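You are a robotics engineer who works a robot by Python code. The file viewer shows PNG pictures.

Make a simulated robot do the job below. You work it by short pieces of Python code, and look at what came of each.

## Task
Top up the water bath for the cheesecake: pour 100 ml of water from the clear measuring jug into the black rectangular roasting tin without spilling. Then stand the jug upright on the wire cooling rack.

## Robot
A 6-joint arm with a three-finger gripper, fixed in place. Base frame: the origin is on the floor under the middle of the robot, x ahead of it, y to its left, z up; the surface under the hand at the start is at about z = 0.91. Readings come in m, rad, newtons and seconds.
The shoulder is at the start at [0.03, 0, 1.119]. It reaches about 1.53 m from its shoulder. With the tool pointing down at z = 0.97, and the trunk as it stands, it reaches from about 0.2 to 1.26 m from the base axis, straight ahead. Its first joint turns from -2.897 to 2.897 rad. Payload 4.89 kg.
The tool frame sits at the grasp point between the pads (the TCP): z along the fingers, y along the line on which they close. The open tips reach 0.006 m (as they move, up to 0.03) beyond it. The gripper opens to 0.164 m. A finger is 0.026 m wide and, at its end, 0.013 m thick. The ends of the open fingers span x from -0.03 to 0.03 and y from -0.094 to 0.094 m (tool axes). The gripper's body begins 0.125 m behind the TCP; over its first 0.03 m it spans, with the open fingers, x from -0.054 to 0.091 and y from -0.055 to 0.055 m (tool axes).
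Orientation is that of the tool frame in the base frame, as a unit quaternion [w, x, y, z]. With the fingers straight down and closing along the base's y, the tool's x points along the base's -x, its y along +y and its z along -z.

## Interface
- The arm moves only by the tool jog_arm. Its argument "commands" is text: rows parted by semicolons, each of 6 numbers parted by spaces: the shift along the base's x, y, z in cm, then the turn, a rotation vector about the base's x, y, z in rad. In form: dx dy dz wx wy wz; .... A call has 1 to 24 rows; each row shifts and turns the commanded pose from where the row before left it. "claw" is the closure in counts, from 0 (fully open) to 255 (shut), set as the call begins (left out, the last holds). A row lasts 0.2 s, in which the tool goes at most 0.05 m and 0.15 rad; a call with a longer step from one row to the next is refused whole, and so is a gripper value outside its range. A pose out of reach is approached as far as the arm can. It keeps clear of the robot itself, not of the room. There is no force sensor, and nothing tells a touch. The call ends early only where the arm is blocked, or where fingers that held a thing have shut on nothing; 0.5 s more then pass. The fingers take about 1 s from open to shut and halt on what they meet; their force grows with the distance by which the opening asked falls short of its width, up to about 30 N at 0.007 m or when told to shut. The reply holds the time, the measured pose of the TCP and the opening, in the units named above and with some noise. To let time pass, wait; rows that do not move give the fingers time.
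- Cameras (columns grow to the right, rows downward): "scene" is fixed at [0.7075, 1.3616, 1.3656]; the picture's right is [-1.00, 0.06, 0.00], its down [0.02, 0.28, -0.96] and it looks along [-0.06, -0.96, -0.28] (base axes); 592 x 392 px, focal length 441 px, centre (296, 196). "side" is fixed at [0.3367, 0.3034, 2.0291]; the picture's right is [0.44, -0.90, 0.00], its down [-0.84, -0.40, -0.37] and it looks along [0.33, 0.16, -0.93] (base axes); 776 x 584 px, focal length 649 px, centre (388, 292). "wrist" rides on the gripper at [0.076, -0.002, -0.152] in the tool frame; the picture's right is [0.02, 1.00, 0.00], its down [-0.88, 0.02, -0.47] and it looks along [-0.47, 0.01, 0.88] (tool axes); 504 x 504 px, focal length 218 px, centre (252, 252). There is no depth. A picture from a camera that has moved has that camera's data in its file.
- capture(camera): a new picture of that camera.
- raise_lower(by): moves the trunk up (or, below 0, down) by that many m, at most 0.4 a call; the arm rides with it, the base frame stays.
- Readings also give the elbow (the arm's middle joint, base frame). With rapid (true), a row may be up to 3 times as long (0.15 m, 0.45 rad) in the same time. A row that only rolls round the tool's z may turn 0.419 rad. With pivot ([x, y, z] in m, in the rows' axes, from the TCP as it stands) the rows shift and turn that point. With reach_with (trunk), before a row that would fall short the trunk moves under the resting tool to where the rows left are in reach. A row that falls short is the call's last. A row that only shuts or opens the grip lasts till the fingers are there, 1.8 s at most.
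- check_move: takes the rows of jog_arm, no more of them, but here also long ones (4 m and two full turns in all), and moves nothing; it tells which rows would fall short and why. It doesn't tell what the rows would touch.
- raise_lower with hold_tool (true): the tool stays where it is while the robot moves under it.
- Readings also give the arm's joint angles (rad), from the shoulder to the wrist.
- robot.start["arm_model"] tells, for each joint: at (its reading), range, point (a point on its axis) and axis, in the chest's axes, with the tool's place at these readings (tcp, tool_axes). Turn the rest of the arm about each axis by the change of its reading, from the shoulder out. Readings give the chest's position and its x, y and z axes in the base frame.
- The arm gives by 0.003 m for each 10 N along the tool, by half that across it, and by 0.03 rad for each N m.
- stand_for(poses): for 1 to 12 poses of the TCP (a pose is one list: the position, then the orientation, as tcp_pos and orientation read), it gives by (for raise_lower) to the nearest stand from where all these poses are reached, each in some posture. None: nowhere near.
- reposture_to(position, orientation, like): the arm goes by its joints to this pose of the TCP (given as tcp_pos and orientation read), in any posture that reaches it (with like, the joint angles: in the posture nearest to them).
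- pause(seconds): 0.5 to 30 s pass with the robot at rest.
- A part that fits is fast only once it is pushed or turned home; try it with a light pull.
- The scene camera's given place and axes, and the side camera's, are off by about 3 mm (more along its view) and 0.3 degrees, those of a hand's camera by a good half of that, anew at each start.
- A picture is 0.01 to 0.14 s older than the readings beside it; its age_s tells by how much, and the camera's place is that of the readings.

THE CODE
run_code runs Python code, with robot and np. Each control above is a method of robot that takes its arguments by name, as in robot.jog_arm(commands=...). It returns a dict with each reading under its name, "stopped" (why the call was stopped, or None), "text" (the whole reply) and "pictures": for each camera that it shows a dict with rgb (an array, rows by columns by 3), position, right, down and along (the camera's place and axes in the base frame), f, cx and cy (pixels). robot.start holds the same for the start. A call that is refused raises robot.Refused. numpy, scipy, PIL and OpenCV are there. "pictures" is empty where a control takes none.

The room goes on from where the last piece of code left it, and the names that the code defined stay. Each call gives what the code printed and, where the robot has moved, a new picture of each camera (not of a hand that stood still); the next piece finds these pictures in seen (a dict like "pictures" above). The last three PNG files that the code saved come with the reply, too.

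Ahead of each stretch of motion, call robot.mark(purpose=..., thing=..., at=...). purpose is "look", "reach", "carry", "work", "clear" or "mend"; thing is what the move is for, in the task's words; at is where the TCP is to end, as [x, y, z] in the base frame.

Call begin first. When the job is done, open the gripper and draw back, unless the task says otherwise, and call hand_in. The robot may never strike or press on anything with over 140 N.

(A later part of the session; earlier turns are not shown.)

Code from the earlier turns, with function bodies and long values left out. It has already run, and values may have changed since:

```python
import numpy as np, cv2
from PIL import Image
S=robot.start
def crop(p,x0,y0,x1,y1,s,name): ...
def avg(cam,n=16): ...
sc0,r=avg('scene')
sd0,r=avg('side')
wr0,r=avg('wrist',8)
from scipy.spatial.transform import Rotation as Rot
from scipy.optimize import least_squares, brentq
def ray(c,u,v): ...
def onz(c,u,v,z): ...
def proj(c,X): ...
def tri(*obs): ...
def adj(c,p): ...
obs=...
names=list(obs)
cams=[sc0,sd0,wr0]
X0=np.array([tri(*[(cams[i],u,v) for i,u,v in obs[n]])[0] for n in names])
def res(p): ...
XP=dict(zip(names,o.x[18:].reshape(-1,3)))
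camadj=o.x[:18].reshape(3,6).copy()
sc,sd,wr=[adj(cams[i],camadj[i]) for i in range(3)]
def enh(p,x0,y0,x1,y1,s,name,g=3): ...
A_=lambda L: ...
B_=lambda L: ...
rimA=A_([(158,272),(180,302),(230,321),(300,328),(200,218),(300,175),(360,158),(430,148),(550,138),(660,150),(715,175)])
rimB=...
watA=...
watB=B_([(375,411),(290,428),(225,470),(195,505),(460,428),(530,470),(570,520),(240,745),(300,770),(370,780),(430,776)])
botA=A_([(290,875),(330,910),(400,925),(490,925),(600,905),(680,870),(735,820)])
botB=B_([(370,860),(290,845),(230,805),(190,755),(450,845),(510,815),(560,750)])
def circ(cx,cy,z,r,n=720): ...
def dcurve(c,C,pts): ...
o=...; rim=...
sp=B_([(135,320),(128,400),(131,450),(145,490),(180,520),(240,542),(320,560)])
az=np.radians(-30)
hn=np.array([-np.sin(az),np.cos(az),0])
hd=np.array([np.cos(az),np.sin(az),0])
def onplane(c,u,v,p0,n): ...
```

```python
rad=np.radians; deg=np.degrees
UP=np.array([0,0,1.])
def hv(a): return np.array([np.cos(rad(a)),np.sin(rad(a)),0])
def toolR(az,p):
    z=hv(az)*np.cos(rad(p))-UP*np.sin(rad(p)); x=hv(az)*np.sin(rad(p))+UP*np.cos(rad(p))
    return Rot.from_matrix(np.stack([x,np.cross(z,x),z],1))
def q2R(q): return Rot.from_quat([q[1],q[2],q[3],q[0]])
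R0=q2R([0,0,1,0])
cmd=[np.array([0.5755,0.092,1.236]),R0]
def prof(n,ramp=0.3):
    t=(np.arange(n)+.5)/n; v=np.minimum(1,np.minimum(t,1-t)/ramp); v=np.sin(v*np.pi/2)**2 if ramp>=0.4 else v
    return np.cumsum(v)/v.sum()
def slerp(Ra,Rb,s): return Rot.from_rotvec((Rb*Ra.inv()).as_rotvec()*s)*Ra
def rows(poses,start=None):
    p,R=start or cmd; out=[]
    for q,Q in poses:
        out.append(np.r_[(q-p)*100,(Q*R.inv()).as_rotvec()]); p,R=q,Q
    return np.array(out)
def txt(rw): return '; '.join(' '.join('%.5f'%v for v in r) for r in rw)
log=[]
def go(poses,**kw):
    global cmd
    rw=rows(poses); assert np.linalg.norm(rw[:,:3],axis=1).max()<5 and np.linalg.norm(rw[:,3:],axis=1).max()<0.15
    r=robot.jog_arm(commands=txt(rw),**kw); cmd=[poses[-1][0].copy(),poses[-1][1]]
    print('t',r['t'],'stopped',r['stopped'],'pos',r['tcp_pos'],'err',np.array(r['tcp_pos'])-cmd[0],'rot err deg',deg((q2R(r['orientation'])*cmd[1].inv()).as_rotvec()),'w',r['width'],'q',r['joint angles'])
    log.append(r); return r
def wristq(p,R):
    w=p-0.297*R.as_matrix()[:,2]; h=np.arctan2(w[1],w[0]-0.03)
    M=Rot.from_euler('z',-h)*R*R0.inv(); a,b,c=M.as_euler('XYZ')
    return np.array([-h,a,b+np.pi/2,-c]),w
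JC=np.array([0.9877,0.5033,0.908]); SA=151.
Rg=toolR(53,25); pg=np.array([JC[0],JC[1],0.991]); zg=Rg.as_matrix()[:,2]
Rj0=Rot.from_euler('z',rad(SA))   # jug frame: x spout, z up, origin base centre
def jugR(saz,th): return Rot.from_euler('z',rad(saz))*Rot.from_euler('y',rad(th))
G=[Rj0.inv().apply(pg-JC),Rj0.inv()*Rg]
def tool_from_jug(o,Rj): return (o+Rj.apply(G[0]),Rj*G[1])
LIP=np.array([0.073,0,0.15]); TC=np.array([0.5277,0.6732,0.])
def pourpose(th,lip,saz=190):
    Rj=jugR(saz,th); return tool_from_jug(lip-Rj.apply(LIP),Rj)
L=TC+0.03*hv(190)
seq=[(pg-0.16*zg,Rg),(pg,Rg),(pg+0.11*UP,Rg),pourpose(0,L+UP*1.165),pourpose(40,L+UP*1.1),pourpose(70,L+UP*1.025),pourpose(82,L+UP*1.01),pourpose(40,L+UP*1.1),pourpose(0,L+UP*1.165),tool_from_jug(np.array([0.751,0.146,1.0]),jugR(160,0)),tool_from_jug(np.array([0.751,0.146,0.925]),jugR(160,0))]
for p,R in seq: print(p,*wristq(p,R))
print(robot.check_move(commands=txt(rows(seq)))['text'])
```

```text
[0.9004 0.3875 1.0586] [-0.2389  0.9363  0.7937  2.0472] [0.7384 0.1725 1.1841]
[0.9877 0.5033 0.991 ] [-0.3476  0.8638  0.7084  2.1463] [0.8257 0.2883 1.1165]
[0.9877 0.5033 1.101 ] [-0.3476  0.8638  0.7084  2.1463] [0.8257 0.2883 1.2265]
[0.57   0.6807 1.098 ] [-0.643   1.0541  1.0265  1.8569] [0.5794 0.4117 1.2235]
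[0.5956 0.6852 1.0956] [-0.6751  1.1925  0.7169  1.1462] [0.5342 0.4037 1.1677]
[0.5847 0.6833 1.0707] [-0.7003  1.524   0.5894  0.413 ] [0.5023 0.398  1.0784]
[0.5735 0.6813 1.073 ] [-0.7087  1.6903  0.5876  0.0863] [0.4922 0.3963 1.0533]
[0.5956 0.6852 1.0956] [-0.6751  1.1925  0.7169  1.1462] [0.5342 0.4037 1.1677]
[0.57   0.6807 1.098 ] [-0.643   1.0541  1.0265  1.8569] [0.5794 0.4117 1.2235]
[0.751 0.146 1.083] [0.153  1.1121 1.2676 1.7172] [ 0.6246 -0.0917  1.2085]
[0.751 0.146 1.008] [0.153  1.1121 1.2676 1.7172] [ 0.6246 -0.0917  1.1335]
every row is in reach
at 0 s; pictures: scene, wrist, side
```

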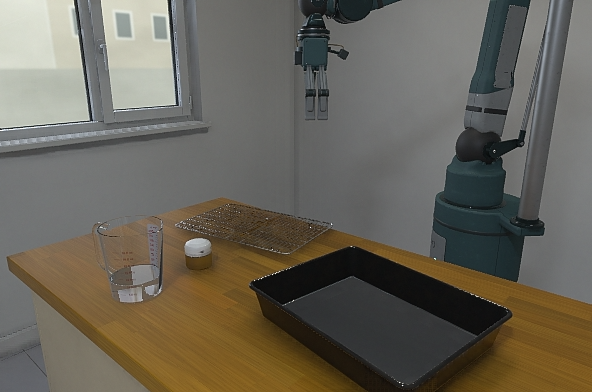

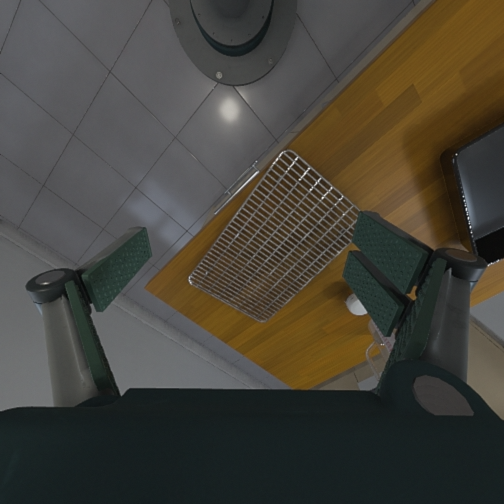

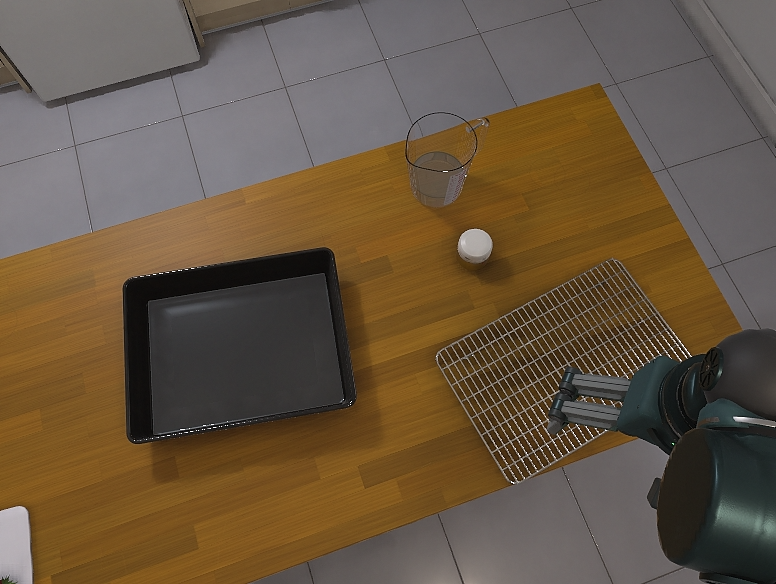

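```python
def bez(Ps,s):
    Ps=[np.array(p,float) for p in Ps]
    while len(Ps)>1: Ps=[a*(1-s)+b*s for a,b in zip(Ps,Ps[1:])]
    return Ps[0]
pre=pg-0.13*zg
ss=prof(22,0.2)
poses=[(bez([cmd[0],pg-0.33*zg,pre],s),slerp(cmd[1],Rg,s)) for s in ss]
rw=rows(poses); print(np.linalg.norm(rw[:,:3],axis=1).max(),np.linalg.norm(rw[:,3:],axis=1).max())
ck=robot.check_move(commands=txt(rw))['text']; print(ck)
if 'every row' in ck:
    robot.mark(purpose='reach',thing='clear measuring jug',at=[float(v) for v in pg])
    r=go(poses,claw=22)
    wr1,_=avg('wrist',10); sc1,_=avg('scene',6); sd1,_=avg('side',6)
    crop(wr1,150,110,370,320,5,'a.png')
```

```text
3.3202615923851972 0.13437870563583434
every row is in reach
t 4.9 stopped None pos [0.9169, 0.4097, 1.0462] err [0.0001 0.0005 0.0003] rot err deg [ 0.111  -0.1227 -0.0114] w 0.1498 q [-0.262, 0.586, 0.0, 2.513, 0.927, 0.773, 2.063]
at 5 s; pictures: scene, wrist, side, a.png
```

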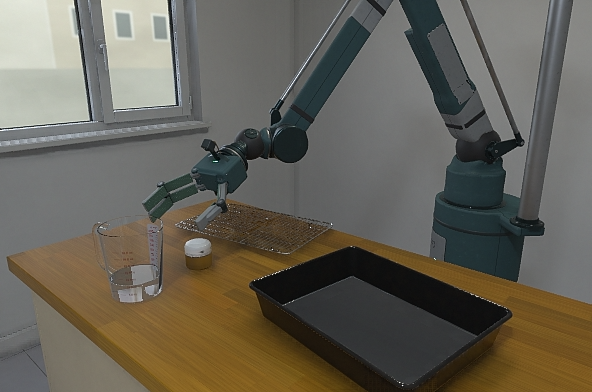

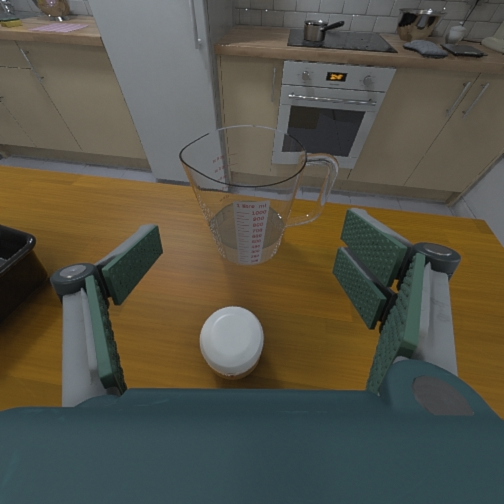

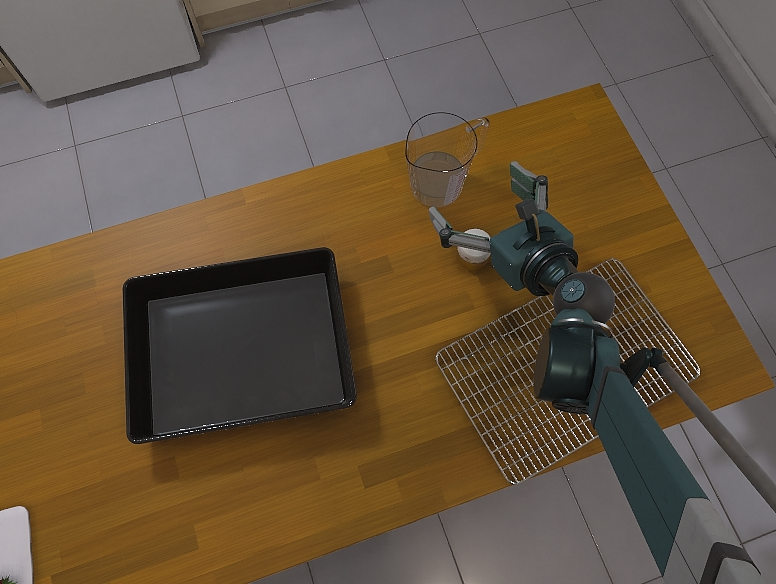

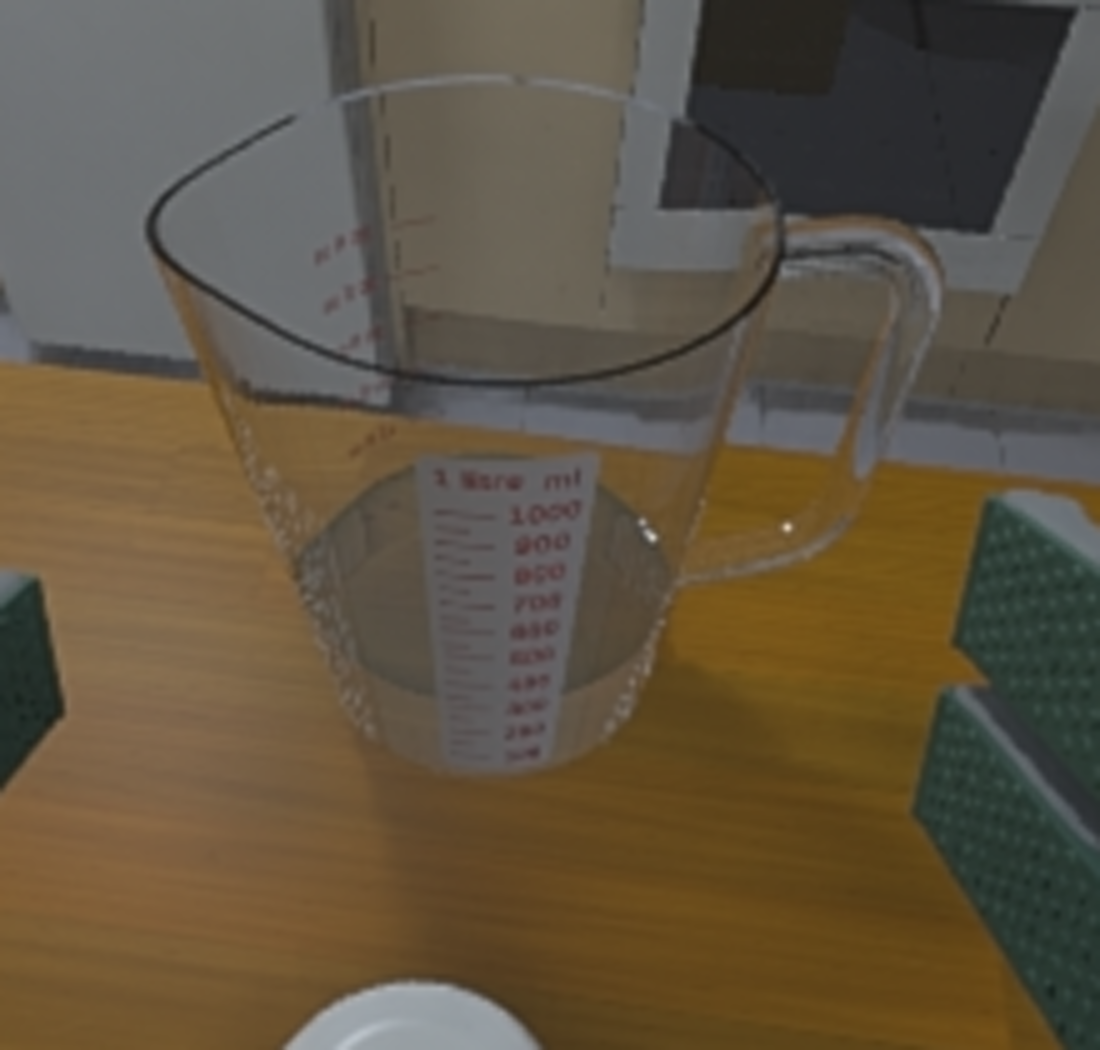

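```python
def overlay(c,curves,box,s,name,gain=1.0):
    x0,y0,x1,y1=box
    im=cv2.resize(np.clip(np.asarray(c['rgb'],float)[y0:y1,x0:x1]*gain,0,255).astype(np.uint8),None,fx=s,fy=s,interpolation=cv2.INTER_CUBIC)
    for C,col in curves:
        for u,v in (proj(c,C)-[x0,y0])*s-0.5: cv2.circle(im,(int(round(u)),int(round(v))),1,col,-1)
    Image.fromarray(im).save(name)
W_=lambda L:np.array(L,float)/5+[150,110]
rimW=W_([(400,84),(480,77),(560,82),(640,101),(700,127),(750,168),(780,225),(770,283),(720,332),(640,367),(560,381),(480,382),(410,373)])
o=least_squares(lambda p:np.r_[dcurve(wr1,circ(*p,0.0616),rimW)],[0.988,0.505,1.058]); print(o.x,o.fun)
o2=least_squares(lambda p:np.r_[dcurve(wr1,circ(p[0],p[1],1.058,p[2]),rimW)],[0.988,0.505,0.06]); print(o2.x,o2.fun)
overlay(wr1,[(circ(*JC[:2],1.058,0.0616,90),(0,255,0)),(circ(*JC[:2],0.949,0.0506,90),(0,255,255)),(circ(*JC[:2],0.9107,0.0506,90),(255,255,0))],(150,110,370,320),5,'a.png')
crop(wr1['rgb']*1.5,200,190,295,275,12,'b.png')
def unwrap(c,org,Rj,rf,azs,zs):
    a,z=np.meshgrid(rad(azs),zs); r=rf(z)
    X=org+Rj.apply(np.stack([r*np.cos(a),r*np.sin(a),z],-1).reshape(-1,3))
    uv=(proj(c,X)-0.5).reshape(*a.shape,2).astype(np.float32)
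    return cv2.remap(np.asarray(c['rgb'],np.float32),uv[...,0],uv[...,1],cv2.INTER_CUBIC)
org1=o.x-[0,0,0.15]
im=unwrap(wr1,org1,Rj0,lambda z:0.0505+z*(0.0622-0.0505)/0.15,np.linspace(40,140,600),np.linspace(0.16,-0.01,1021))
im=np.clip(im*1.5,0,255).astype(np.uint8)
for k in range(0,160,10):
    y=int((160-k)*6); cv2.line(im,(0,y),(30,y),(255,255,255),1); cv2.putText(im,str(k),(32,y+4),0,0.45,(255,255,255))
Image.fromarray(im).save('c.png')
```

```text
[0.9883 0.5077 1.0567] [ 0.1567  0.2175  0.2609  0.1034  0.0381 -0.5155 -0.4465  0.2619  0.4105  0.4106  0.1069 -0.2131 -0.511 ]
[0.9868 0.5057 0.0609] [ 0.1567  0.2175  0.2609  0.1034  0.0381 -0.5155 -0.4465  0.2619  0.4105  0.4106  0.1069 -0.2131 -0.511 ]
at 5 s; pictures: a.png, b.png, c.png
```

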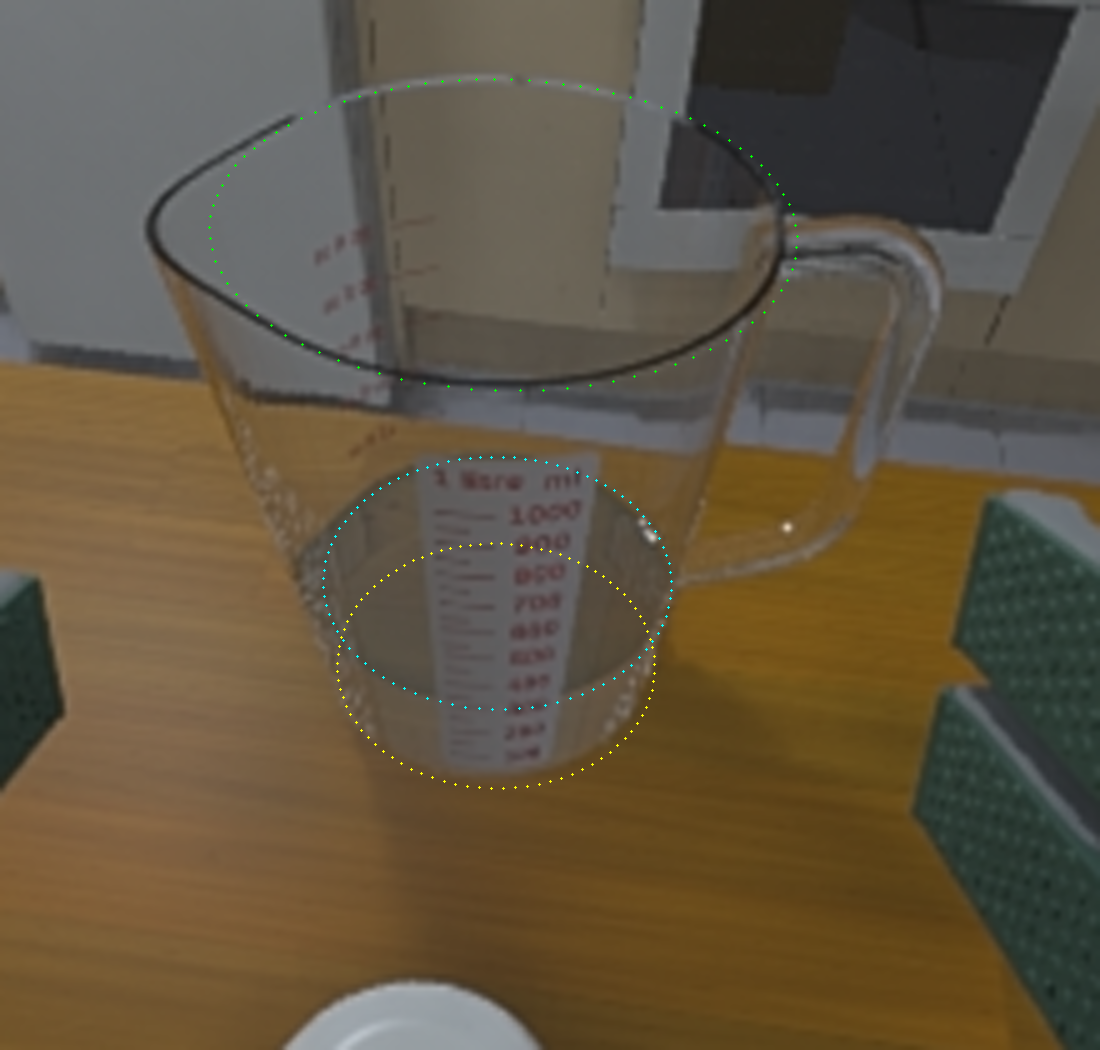

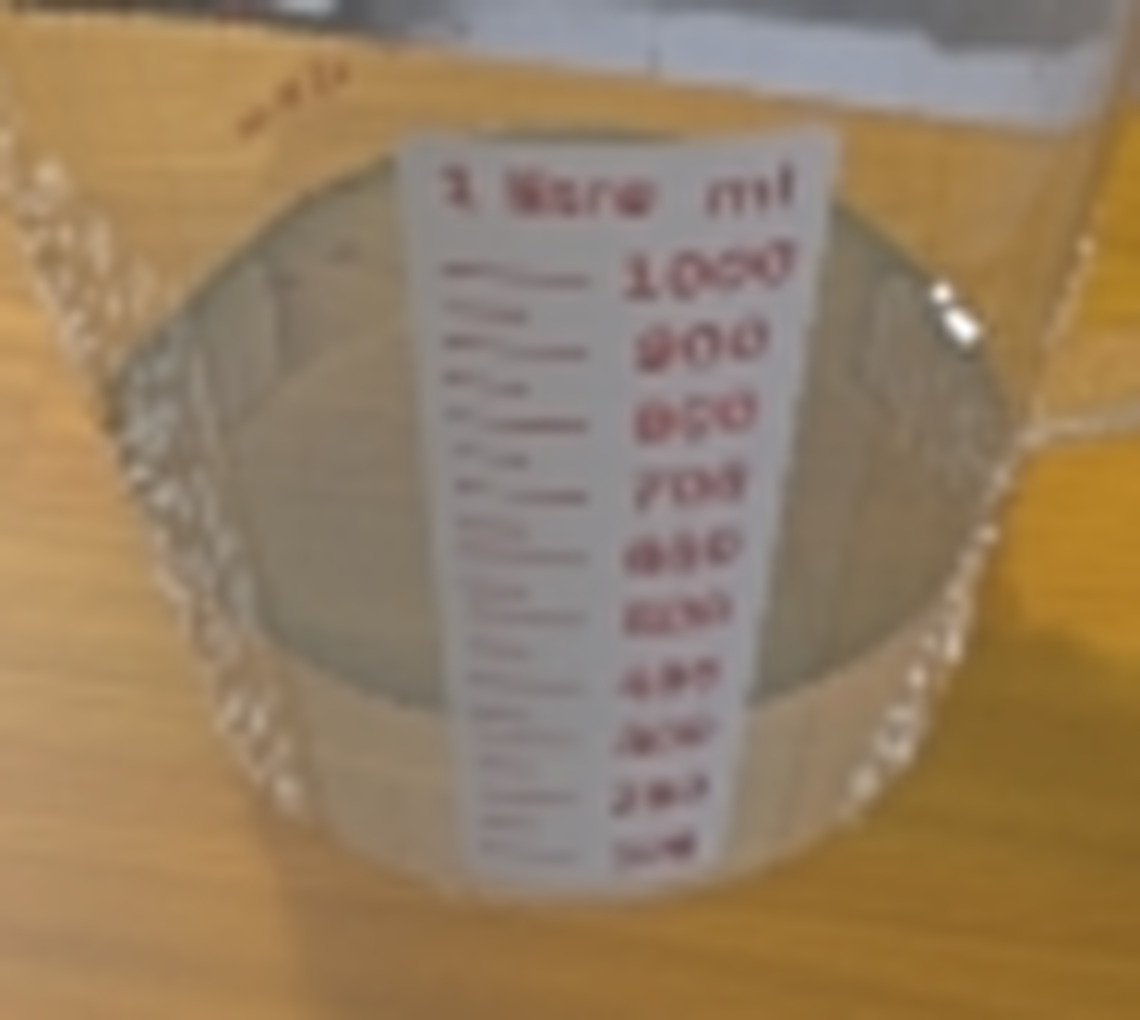

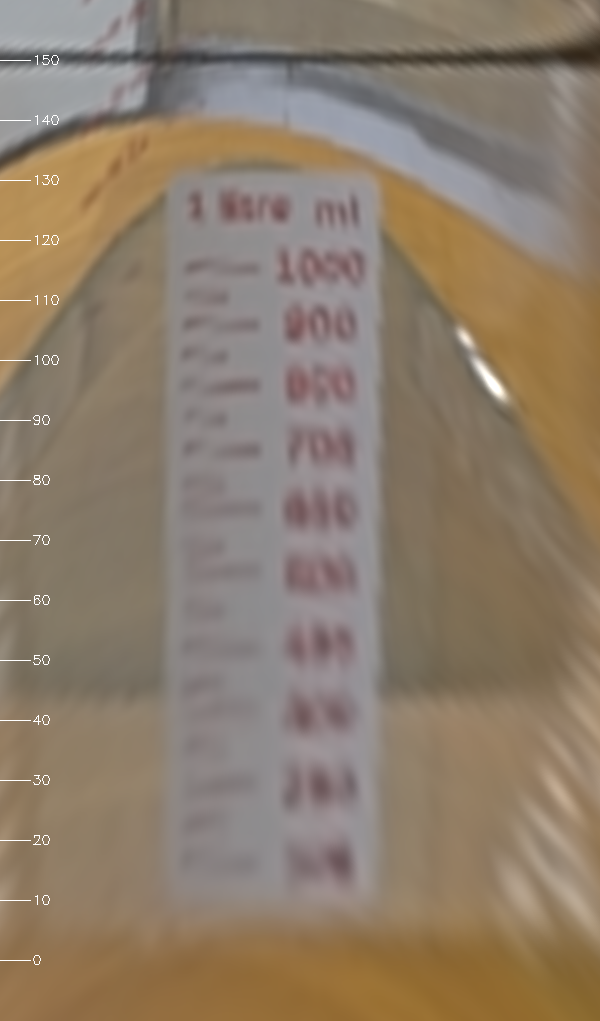

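```python
def cam_in_tool(c,r):
    R=q2R(r['orientation']).inv(); q=dict(c)
    q['position']=R.apply(np.asarray(c['position'])-r['tcp_pos'])
    for k in('right','down','along'): q[k]=R.apply(np.array(c[k]))
    return q
ct=cam_in_tool(wr1,log[-1]); print({k:v for k,v in ct.items() if k!='rgb'})
ct0=cam_in_tool(wr0,S); print({k:v for k,v in ct0.items() if k!='rgb'})
rr=[robot.capture(camera='wrist') for i in range(4)]
print(rr[0].keys()); print([x['pictures']['wrist']['position'] for x in rr],[x['pictures']['wrist']['along'] for x in rr])
Y=np.array([0,1.,0])
for u,v in W_([(38,578),(64,712)]): print(onplane(ct,u,v,-Y*0.075,Y))
for u,v in W_([(990,497),(953,645),(943,693),(913,815)]): print(onplane(ct,u,v,Y*0.075,Y))
for u,v in [(102,271),(116,303)]: print(onplane(ct,u,v,-Y*0.075,Y))
crop(wr1['rgb']*1.3,40,180,480,420,3,'a.png')
crop(sc1['rgb']*1.3,80,110,320,310,5,'b.png')
crop(sd1['rgb']*1.3,390,100,630,330,5,'c.png')
```

```text
{'position': array([ 0.0758,  0.0001, -0.1532]), 'right': array([ 0.022 ,  0.9997, -0.0031]), 'down': array([-0.8817,  0.0178, -0.4713]), 'along': array([-0.4711,  0.0132,  0.882 ]), 'f': 218.5, 'cx': 252.0, 'cy': 252.0, 'age_s': 0.036}
{'position': array([ 0.0766, -0.0031, -0.1527]), 'right': array([0.0219, 0.9998, 0.0002]), 'down': array([-0.8809,  0.0195, -0.473 ]), 'along': array([-0.4728,  0.0102,  0.8811]), 'f': 218.5, 'cx': 252.0, 'cy': 252.0, 'age_s': 0.046}
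dict_keys(['stopped', 'text', 'taken', 'pictures'])
[array([0.8524, 0.3241, 1.1793]), array([0.8524, 0.3241, 1.1793]), array([0.8524, 0.3241, 1.1793]), array([0.8524, 0.3241, 1.1793])] [array([ 0.3736,  0.4729, -0.798 ]), array([ 0.3736,  0.4729, -0.798 ]), array([ 0.3736,  0.4729, -0.798 ]), array([ 0.3736,  0.4729, -0.798 ])]
[ 0.009  -0.075   0.0146]
[-0.0158 -0.075   0.0146]
[0.0275 0.075  0.0091]
[0.0023 0.075  0.0099]
[-0.0064  0.075   0.0094]
[-0.0312  0.075   0.0099]
[ 0.0128 -0.075  -0.0589]
[-0.01   -0.075  -0.0571]
at 5 s; pictures: a.png, b.png, c.png
```

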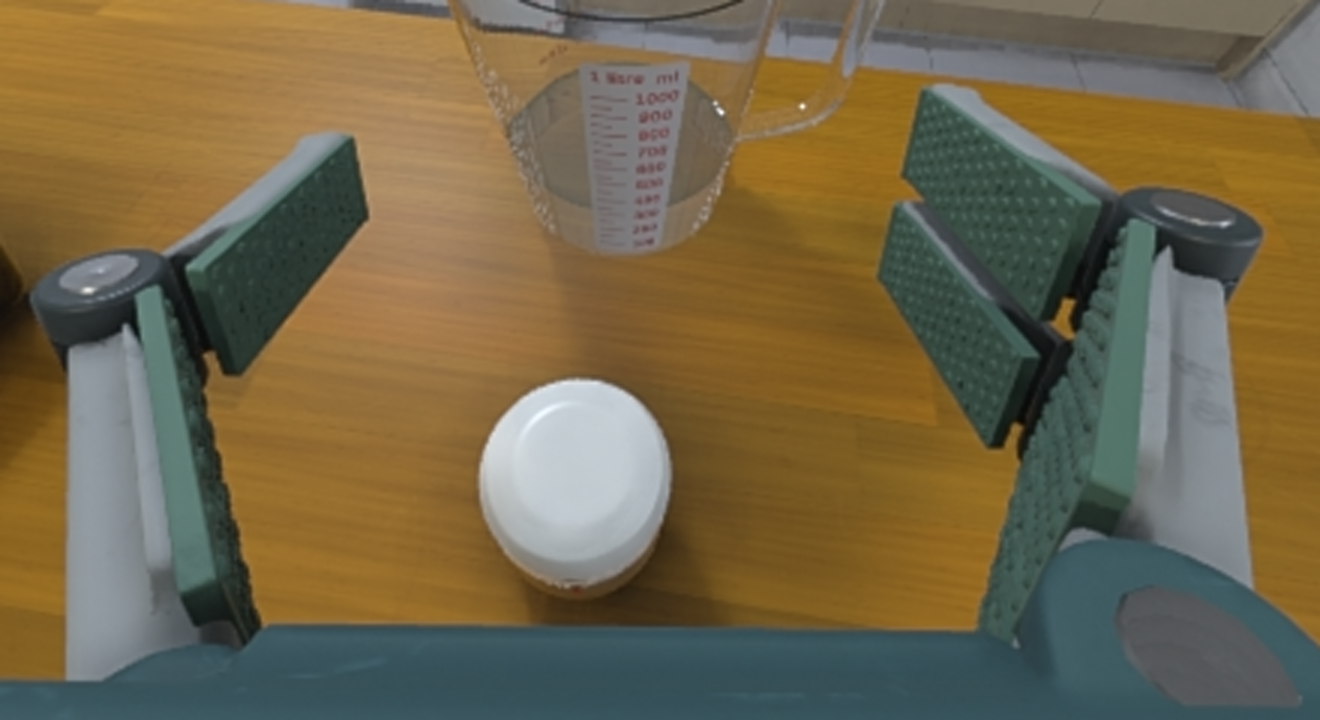

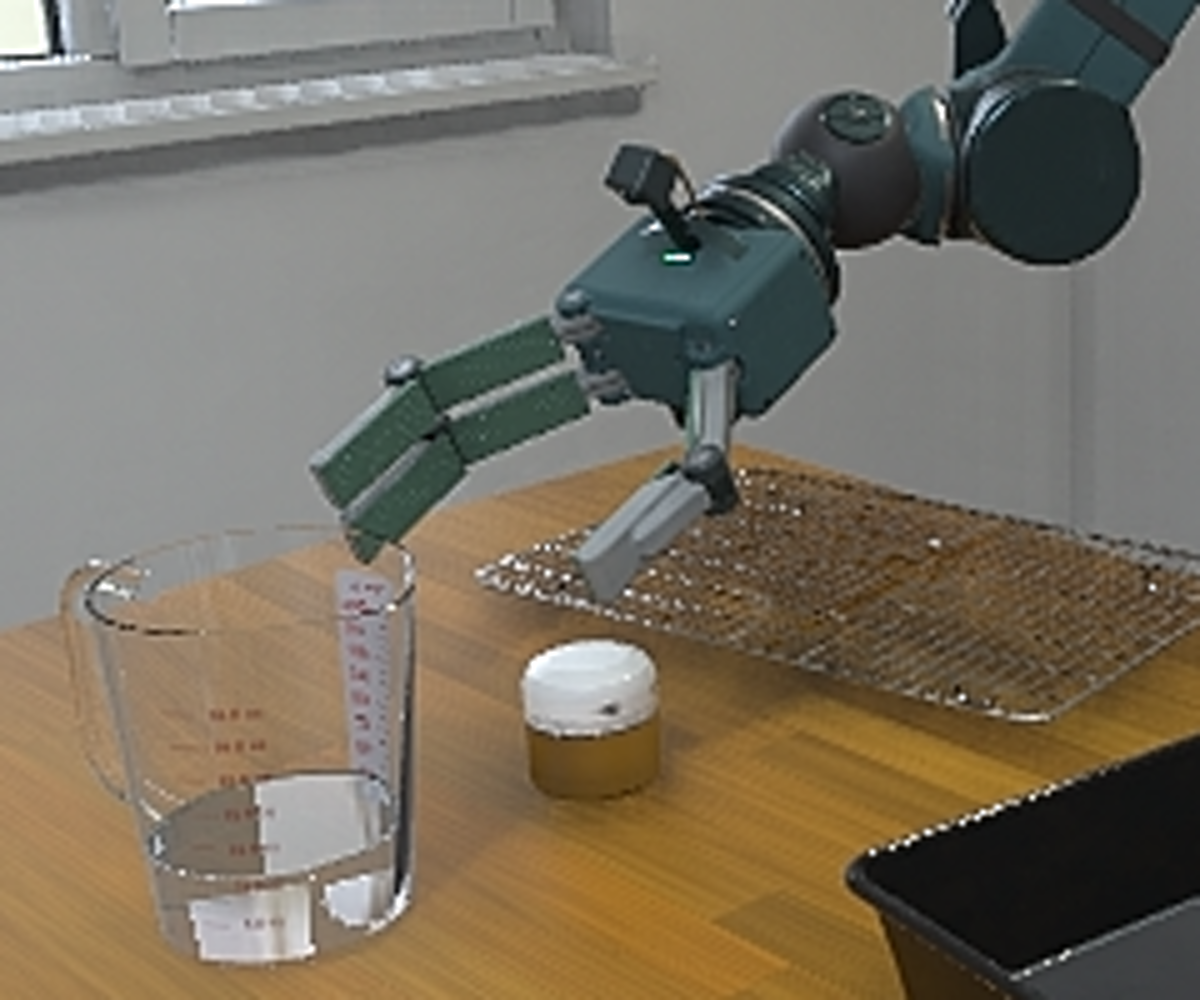

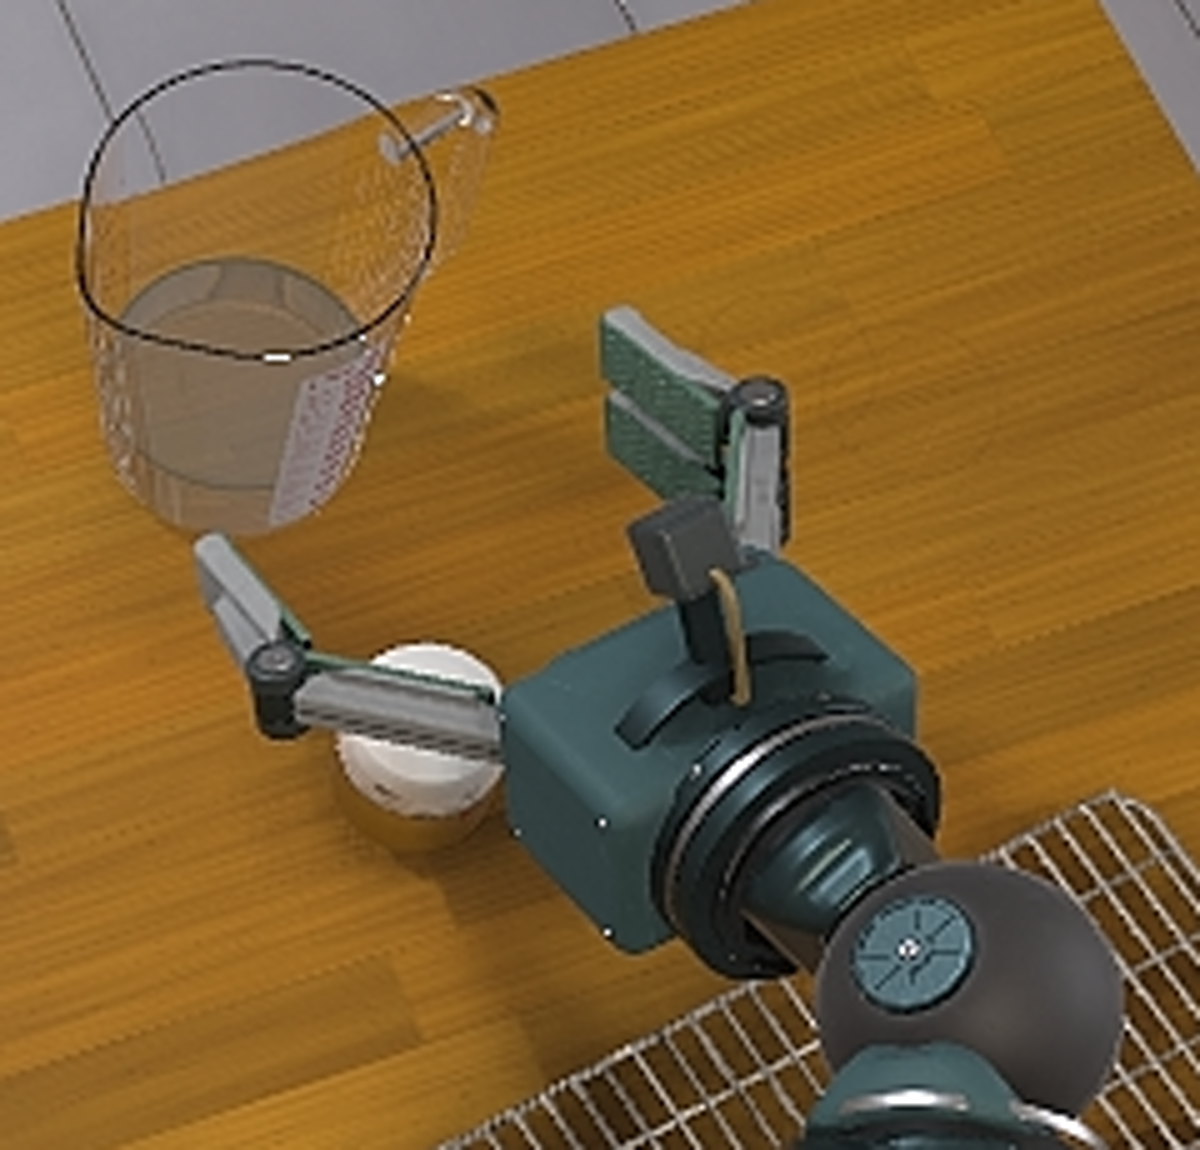

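```python
pg=np.array([0.987,0.505,0.995])+0.003*hv(143)+0.007*hv(53)
robot.mark(purpose='reach',thing='clear measuring jug',at=[float(v) for v in pg])
p0=cmd[0].copy()
r=go([(p0+(pg-p0)*s,Rg) for s in prof(8,0.35)])
wr2,_=avg('wrist',10); sc2,_=avg('scene',6); sd2,_=avg('side',6)
crop(wr2['rgb']*1.3,90,90,450,400,3.5,'a.png')
crop(sc2['rgb']*1.3,70,150,270,320,6,'b.png')
```

```text
t 7.0 stopped None pos [0.9887, 0.5118, 0.9957] err [-0.0001 -0.0006  0.0007] rot err deg [ 0.111  -0.1227 -0.0114] w 0.1498 q [-0.358, 0.761, 0.0, 2.47, 0.86, 0.698, 2.152]
at 7 s; pictures: scene, wrist, side, a.png, b.png
```

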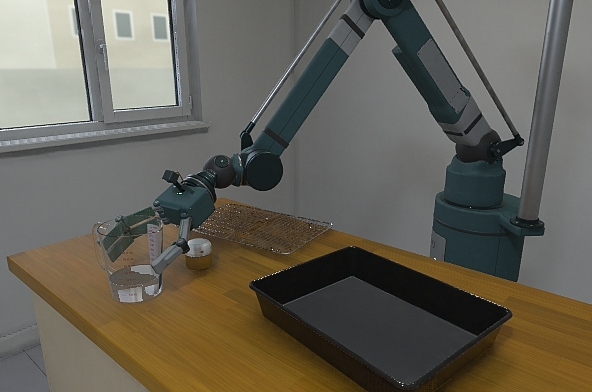

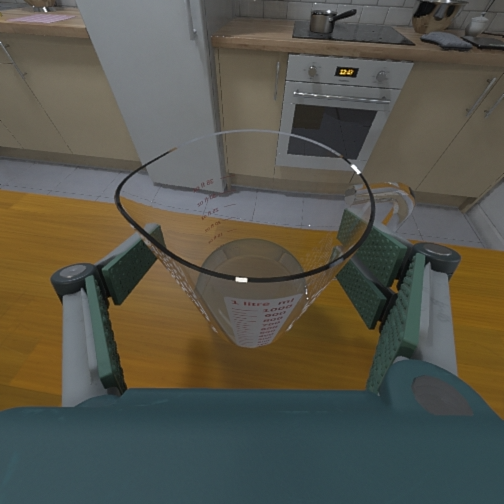

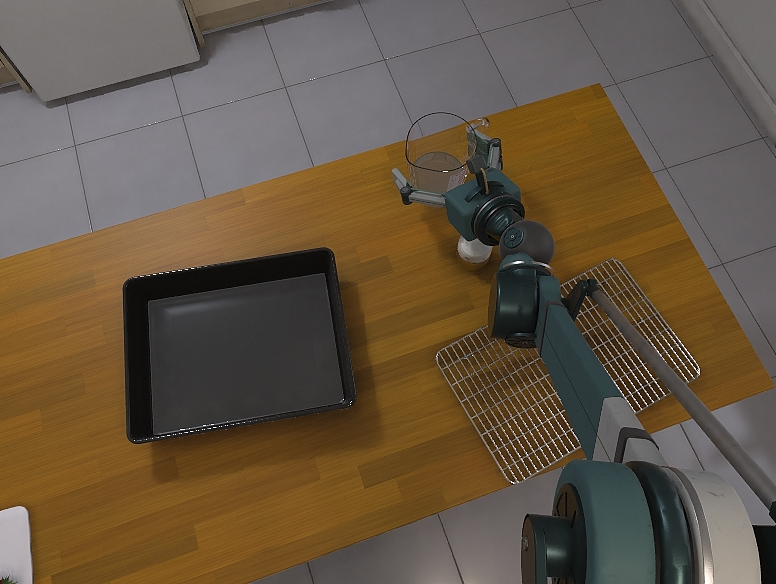

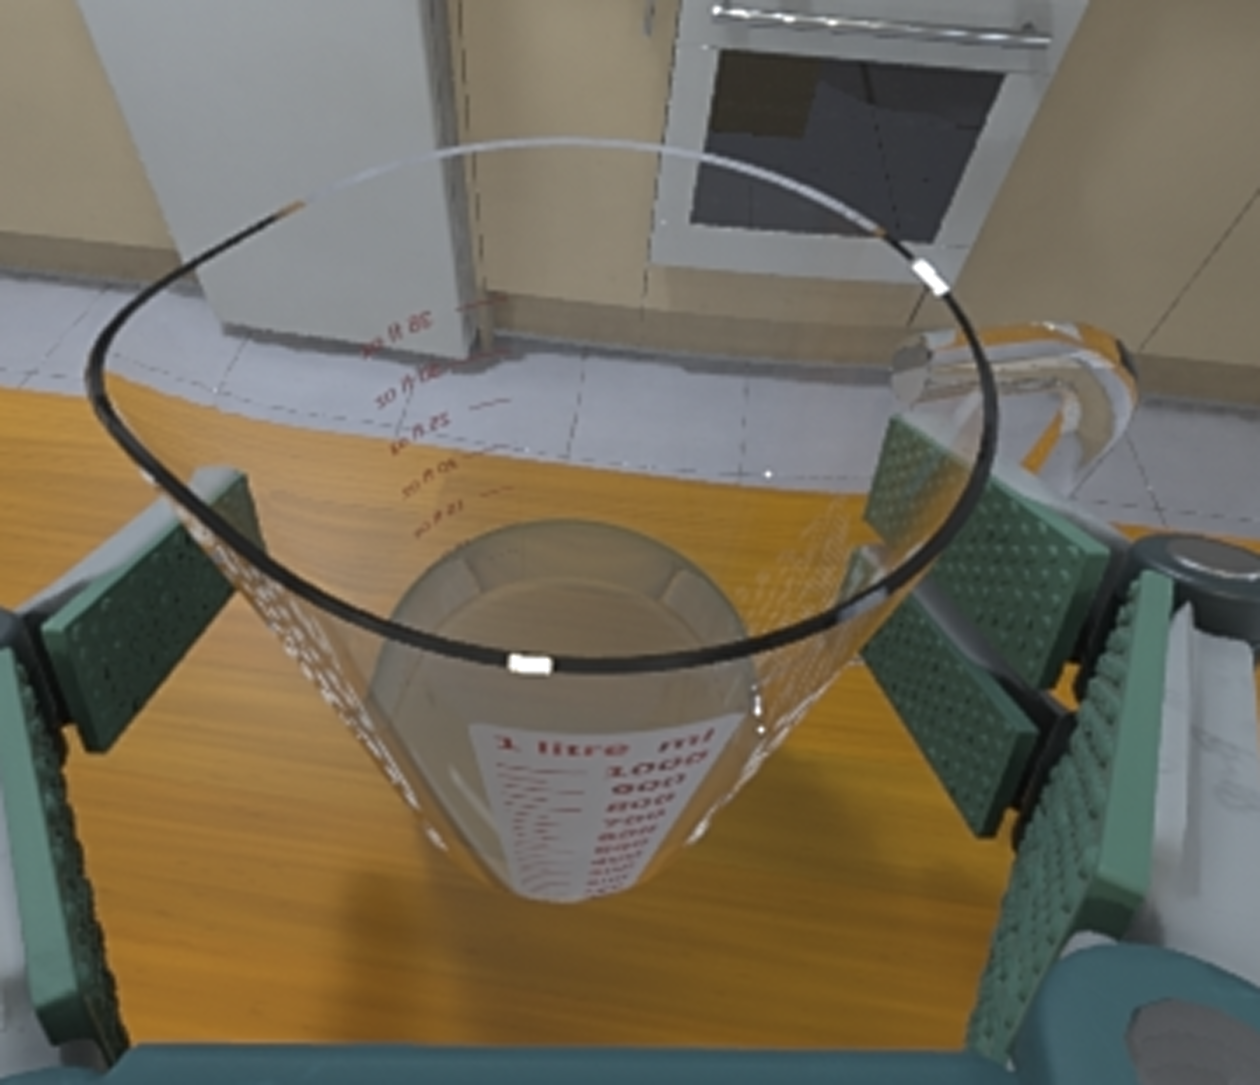

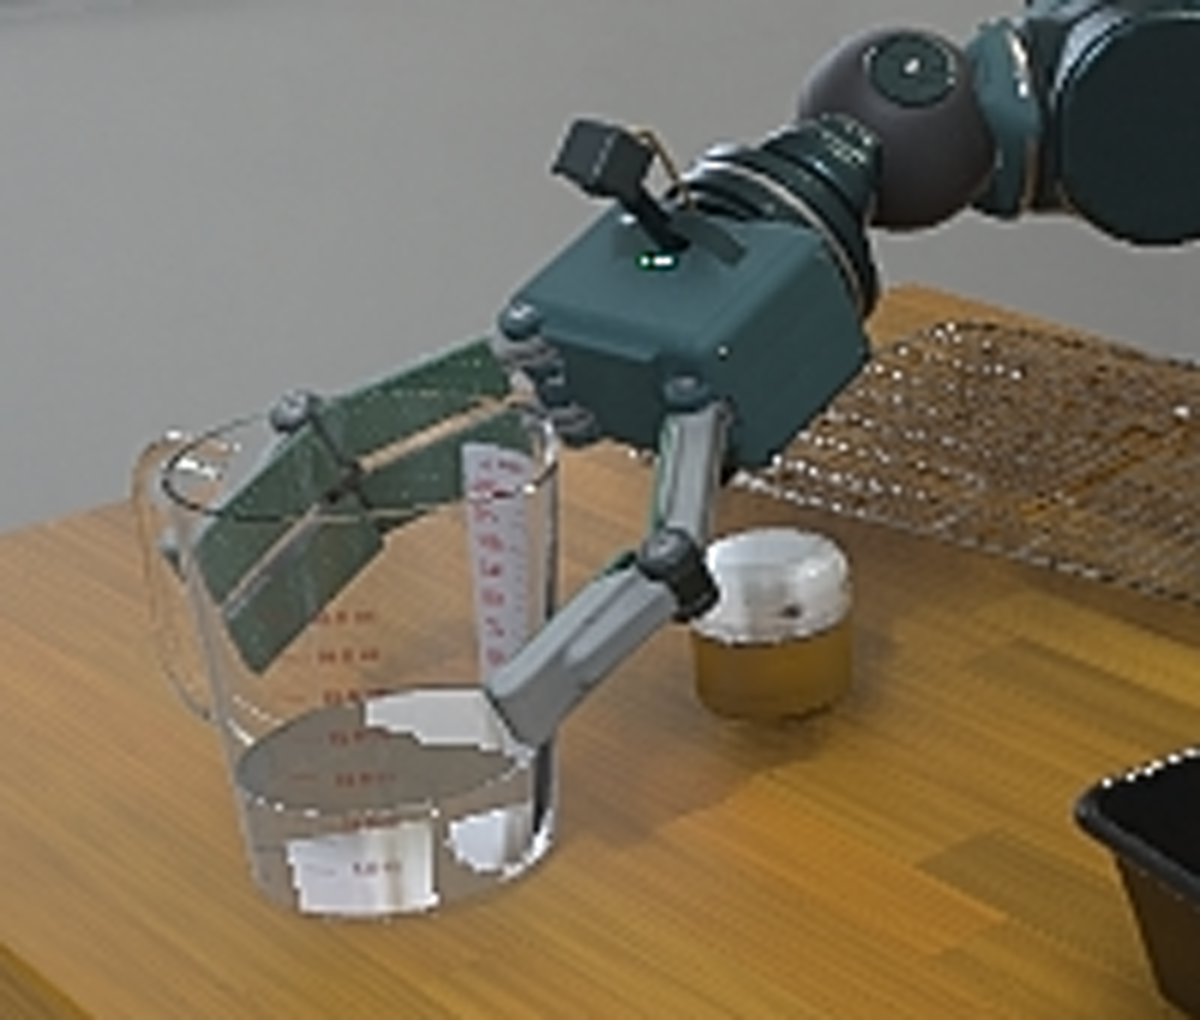

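```python
print(log[-1]['text']); 
for w in (wr1,wr2): print({k:v for k,v in w.items() if k!='rgb'})
V_=lambda L:np.array(L,float)/3.5+[90,90]
rim2=V_([(450,152),(520,143),(580,142),(660,149),(740,168),(820,199),(880,233),(931,276),(968,330),(991,410),(975,490),(930,552),(860,604),(780,637),(700,655),(620,664),(530,664),(450,647),(390,629)])
sp2=V_([(330,603),(270,567),(220,531),(170,487),(130,447),(103,411),(94,377),(104,340),(135,305),(180,271),(230,241),(280,213),(350,181)])
o=least_squares(lambda p:dcurve(wr2,circ(p[0],p[1],1.058,p[2]),rim2),[0.988,0.505,0.06]); print(o.x,o.fun)
for u,v in np.r_[rim2,sp2]:
    X=onz(wr2,u,v,1.058)-[o.x[0],o.x[1],0]; print('%.1f %.4f'%((deg(np.arctan2(X[1],X[0]))-151+180)%360-180,np.hypot(X[0],X[1])),end=' | ')
o=least_squares(lambda p:np.r_[dcurve(wr2,circ(*p),rim2),dcurve(wr1,circ(*p),rimW)],[0.988,0.505,1.058,0.06]); print(o.x,o.fun)
crop(wr2['rgb']*1.5,185,225,320,355,8,'a.png')
```

```text
t: 7.0
tcp_pos: [0.9887, 0.5118, 0.9957]
orientation: [-0.24, 0.754, 0.376, 0.482]
width: 0.1498
joint angles: [-0.358, 0.761, 0.0, 2.47, 0.86, 0.698, 2.152]
elbow: [0.4153, 0.1432, 1.5507]
joints allow a turn about the tool's z of: [0.873, -5.061]
trunk travel left (down, up): [-0.166, 0.224]
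chest position: [0.0002, 0.0007, 1.1182]
chest axes: [[1.0, 0.0, 0.0001], [0.0, 1.0, 0.0001], [-0.0001, -0.0001, 1.0]]
{'position': array([0.8524, 0.3241, 1.1793]), 'right': array([ 0.8021, -0.5967,  0.0218]), 'down': array([-0.4659, -0.6482, -0.6022]), 'along': array([ 0.3736,  0.4729, -0.798 ]), 'f': 218.5, 'cx': 252.0, 'cy': 252.0, 'age_s': 0.036}
{'position': array([0.9222, 0.4285, 1.1298]), 'right': array([ 0.8033, -0.5952,  0.0208]), 'down': array([-0.4659, -0.6497, -0.6007]), 'along': array([ 0.3711,  0.4728, -0.7992]), 'f': 218.5, 'cx': 252.0, 'cy': 252.0, 'age_s': 0.025}
[0.9857 0.5071 0.0601] [ 0.4     0.3292  0.1715  0.0994 -0.328  -0.4441 -0.173   0.0369 -0.4307 -0.0495  0.4025  0.3624  0.3204 -0.1678 -0.5926 -0.2911  0.6541 -0.2069
 -0.1502]
-72.5 0.0607 | -86.0 0.0606 | -97.5 0.0604 | -112.9 0.0603 | -128.9 0.0597 | -145.9 0.0596 | -159.6 0.0600 | -173.2 0.0602 | 172.7 0.0599 | 154.7 0.0601 | 138.5 0.0603 | 125.5 0.0603 | 113.3 0.0603 | 102.8 0.0601 | 93.8 0.0599 | 85.4 0.0600 | 76.2 0.0604 | 67.6 0.0600 | 60.8 0.0601 | 53.2 0.0601 | 44.4 0.0604 | 36.0 0.0613 | 26.3 0.0633 | 17.7 0.0662 | 10.5 0.0693 | 4.1 0.0711 | -2.7 0.0716 | -9.9 0.0698 | -18.1 0.0668 | -27.2 0.0637 | -37.4 0.0618 | -52.2 0.0608 | [0.9885 0.5104 1.055  0.0627] [ 0.2789  0.1919  0.0205 -0.0714 -0.5225 -0.6693 -0.4277 -0.2505 -0.7463 -0.362   0.1677  0.2219  0.2718 -0.1447 -0.5158 -0.1704  0.8139 -0.0176
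  0.058   0.0786  0.3362  0.5543  0.5888  0.7119  0.4003  0.6359  1.0097  0.6613  0.2475 -0.342  -0.912  -1.4295]
at 7 s; pictures: a.png
```

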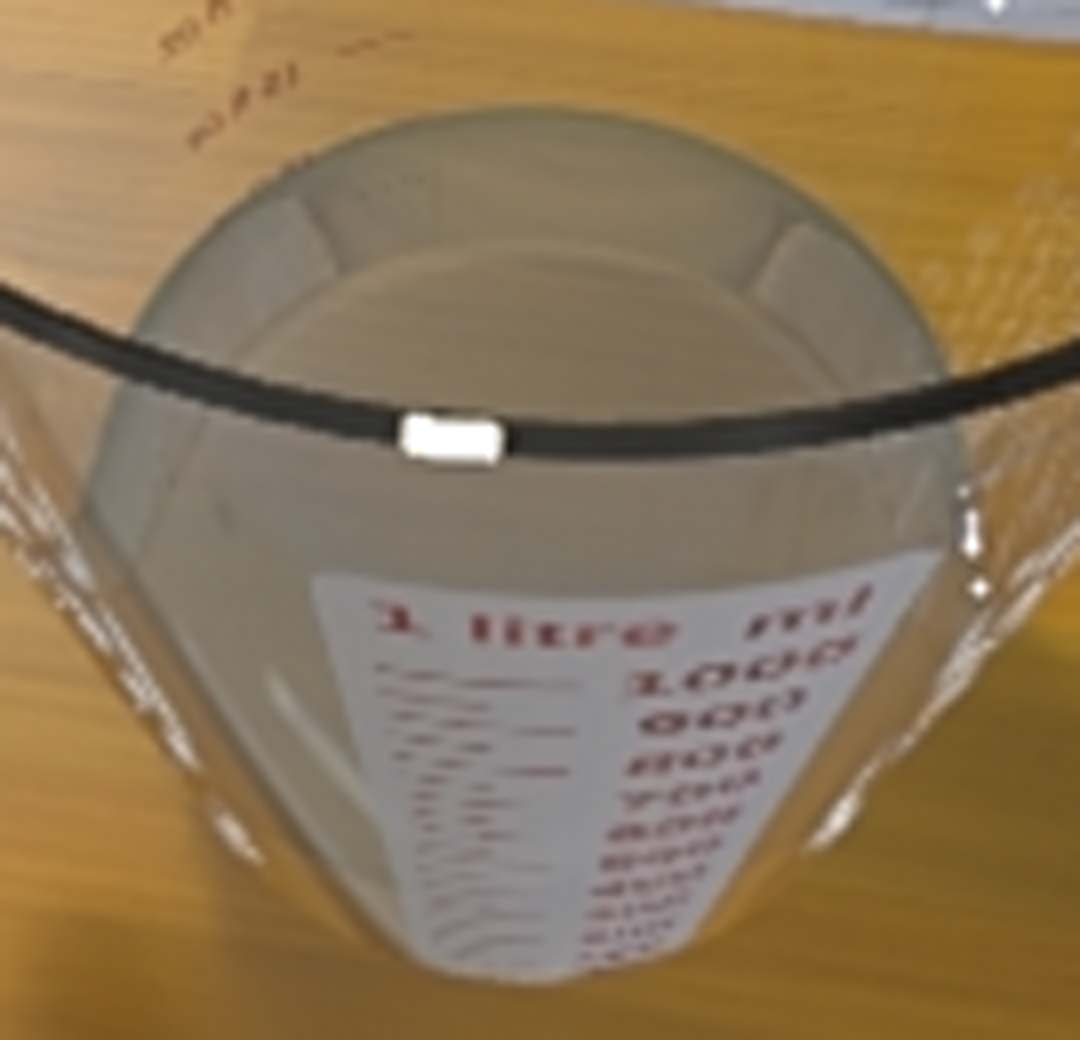

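```python
r=go([(cmd[0],cmd[1])],claw=255)
wr3,_=avg('wrist',10); sc3,_=avg('scene',6); sd3,_=avg('side',6)
crop(wr3['rgb']*1.3,90,90,450,400,3.5,'a.png')
crop(sc3['rgb']*1.3,70,150,270,320,6,'b.png')
```

```text
t 8.4 stopped None pos [0.9887, 0.5119, 0.9959] err [-0.0001 -0.0005  0.0009] rot err deg [ 0.111  -0.1227 -0.0114] w 0.1158 q [-0.358, 0.761, 0.0, 2.47, 0.859, 0.698, 2.152]
at 8 s; pictures: scene, wrist, side, a.png, b.png
```

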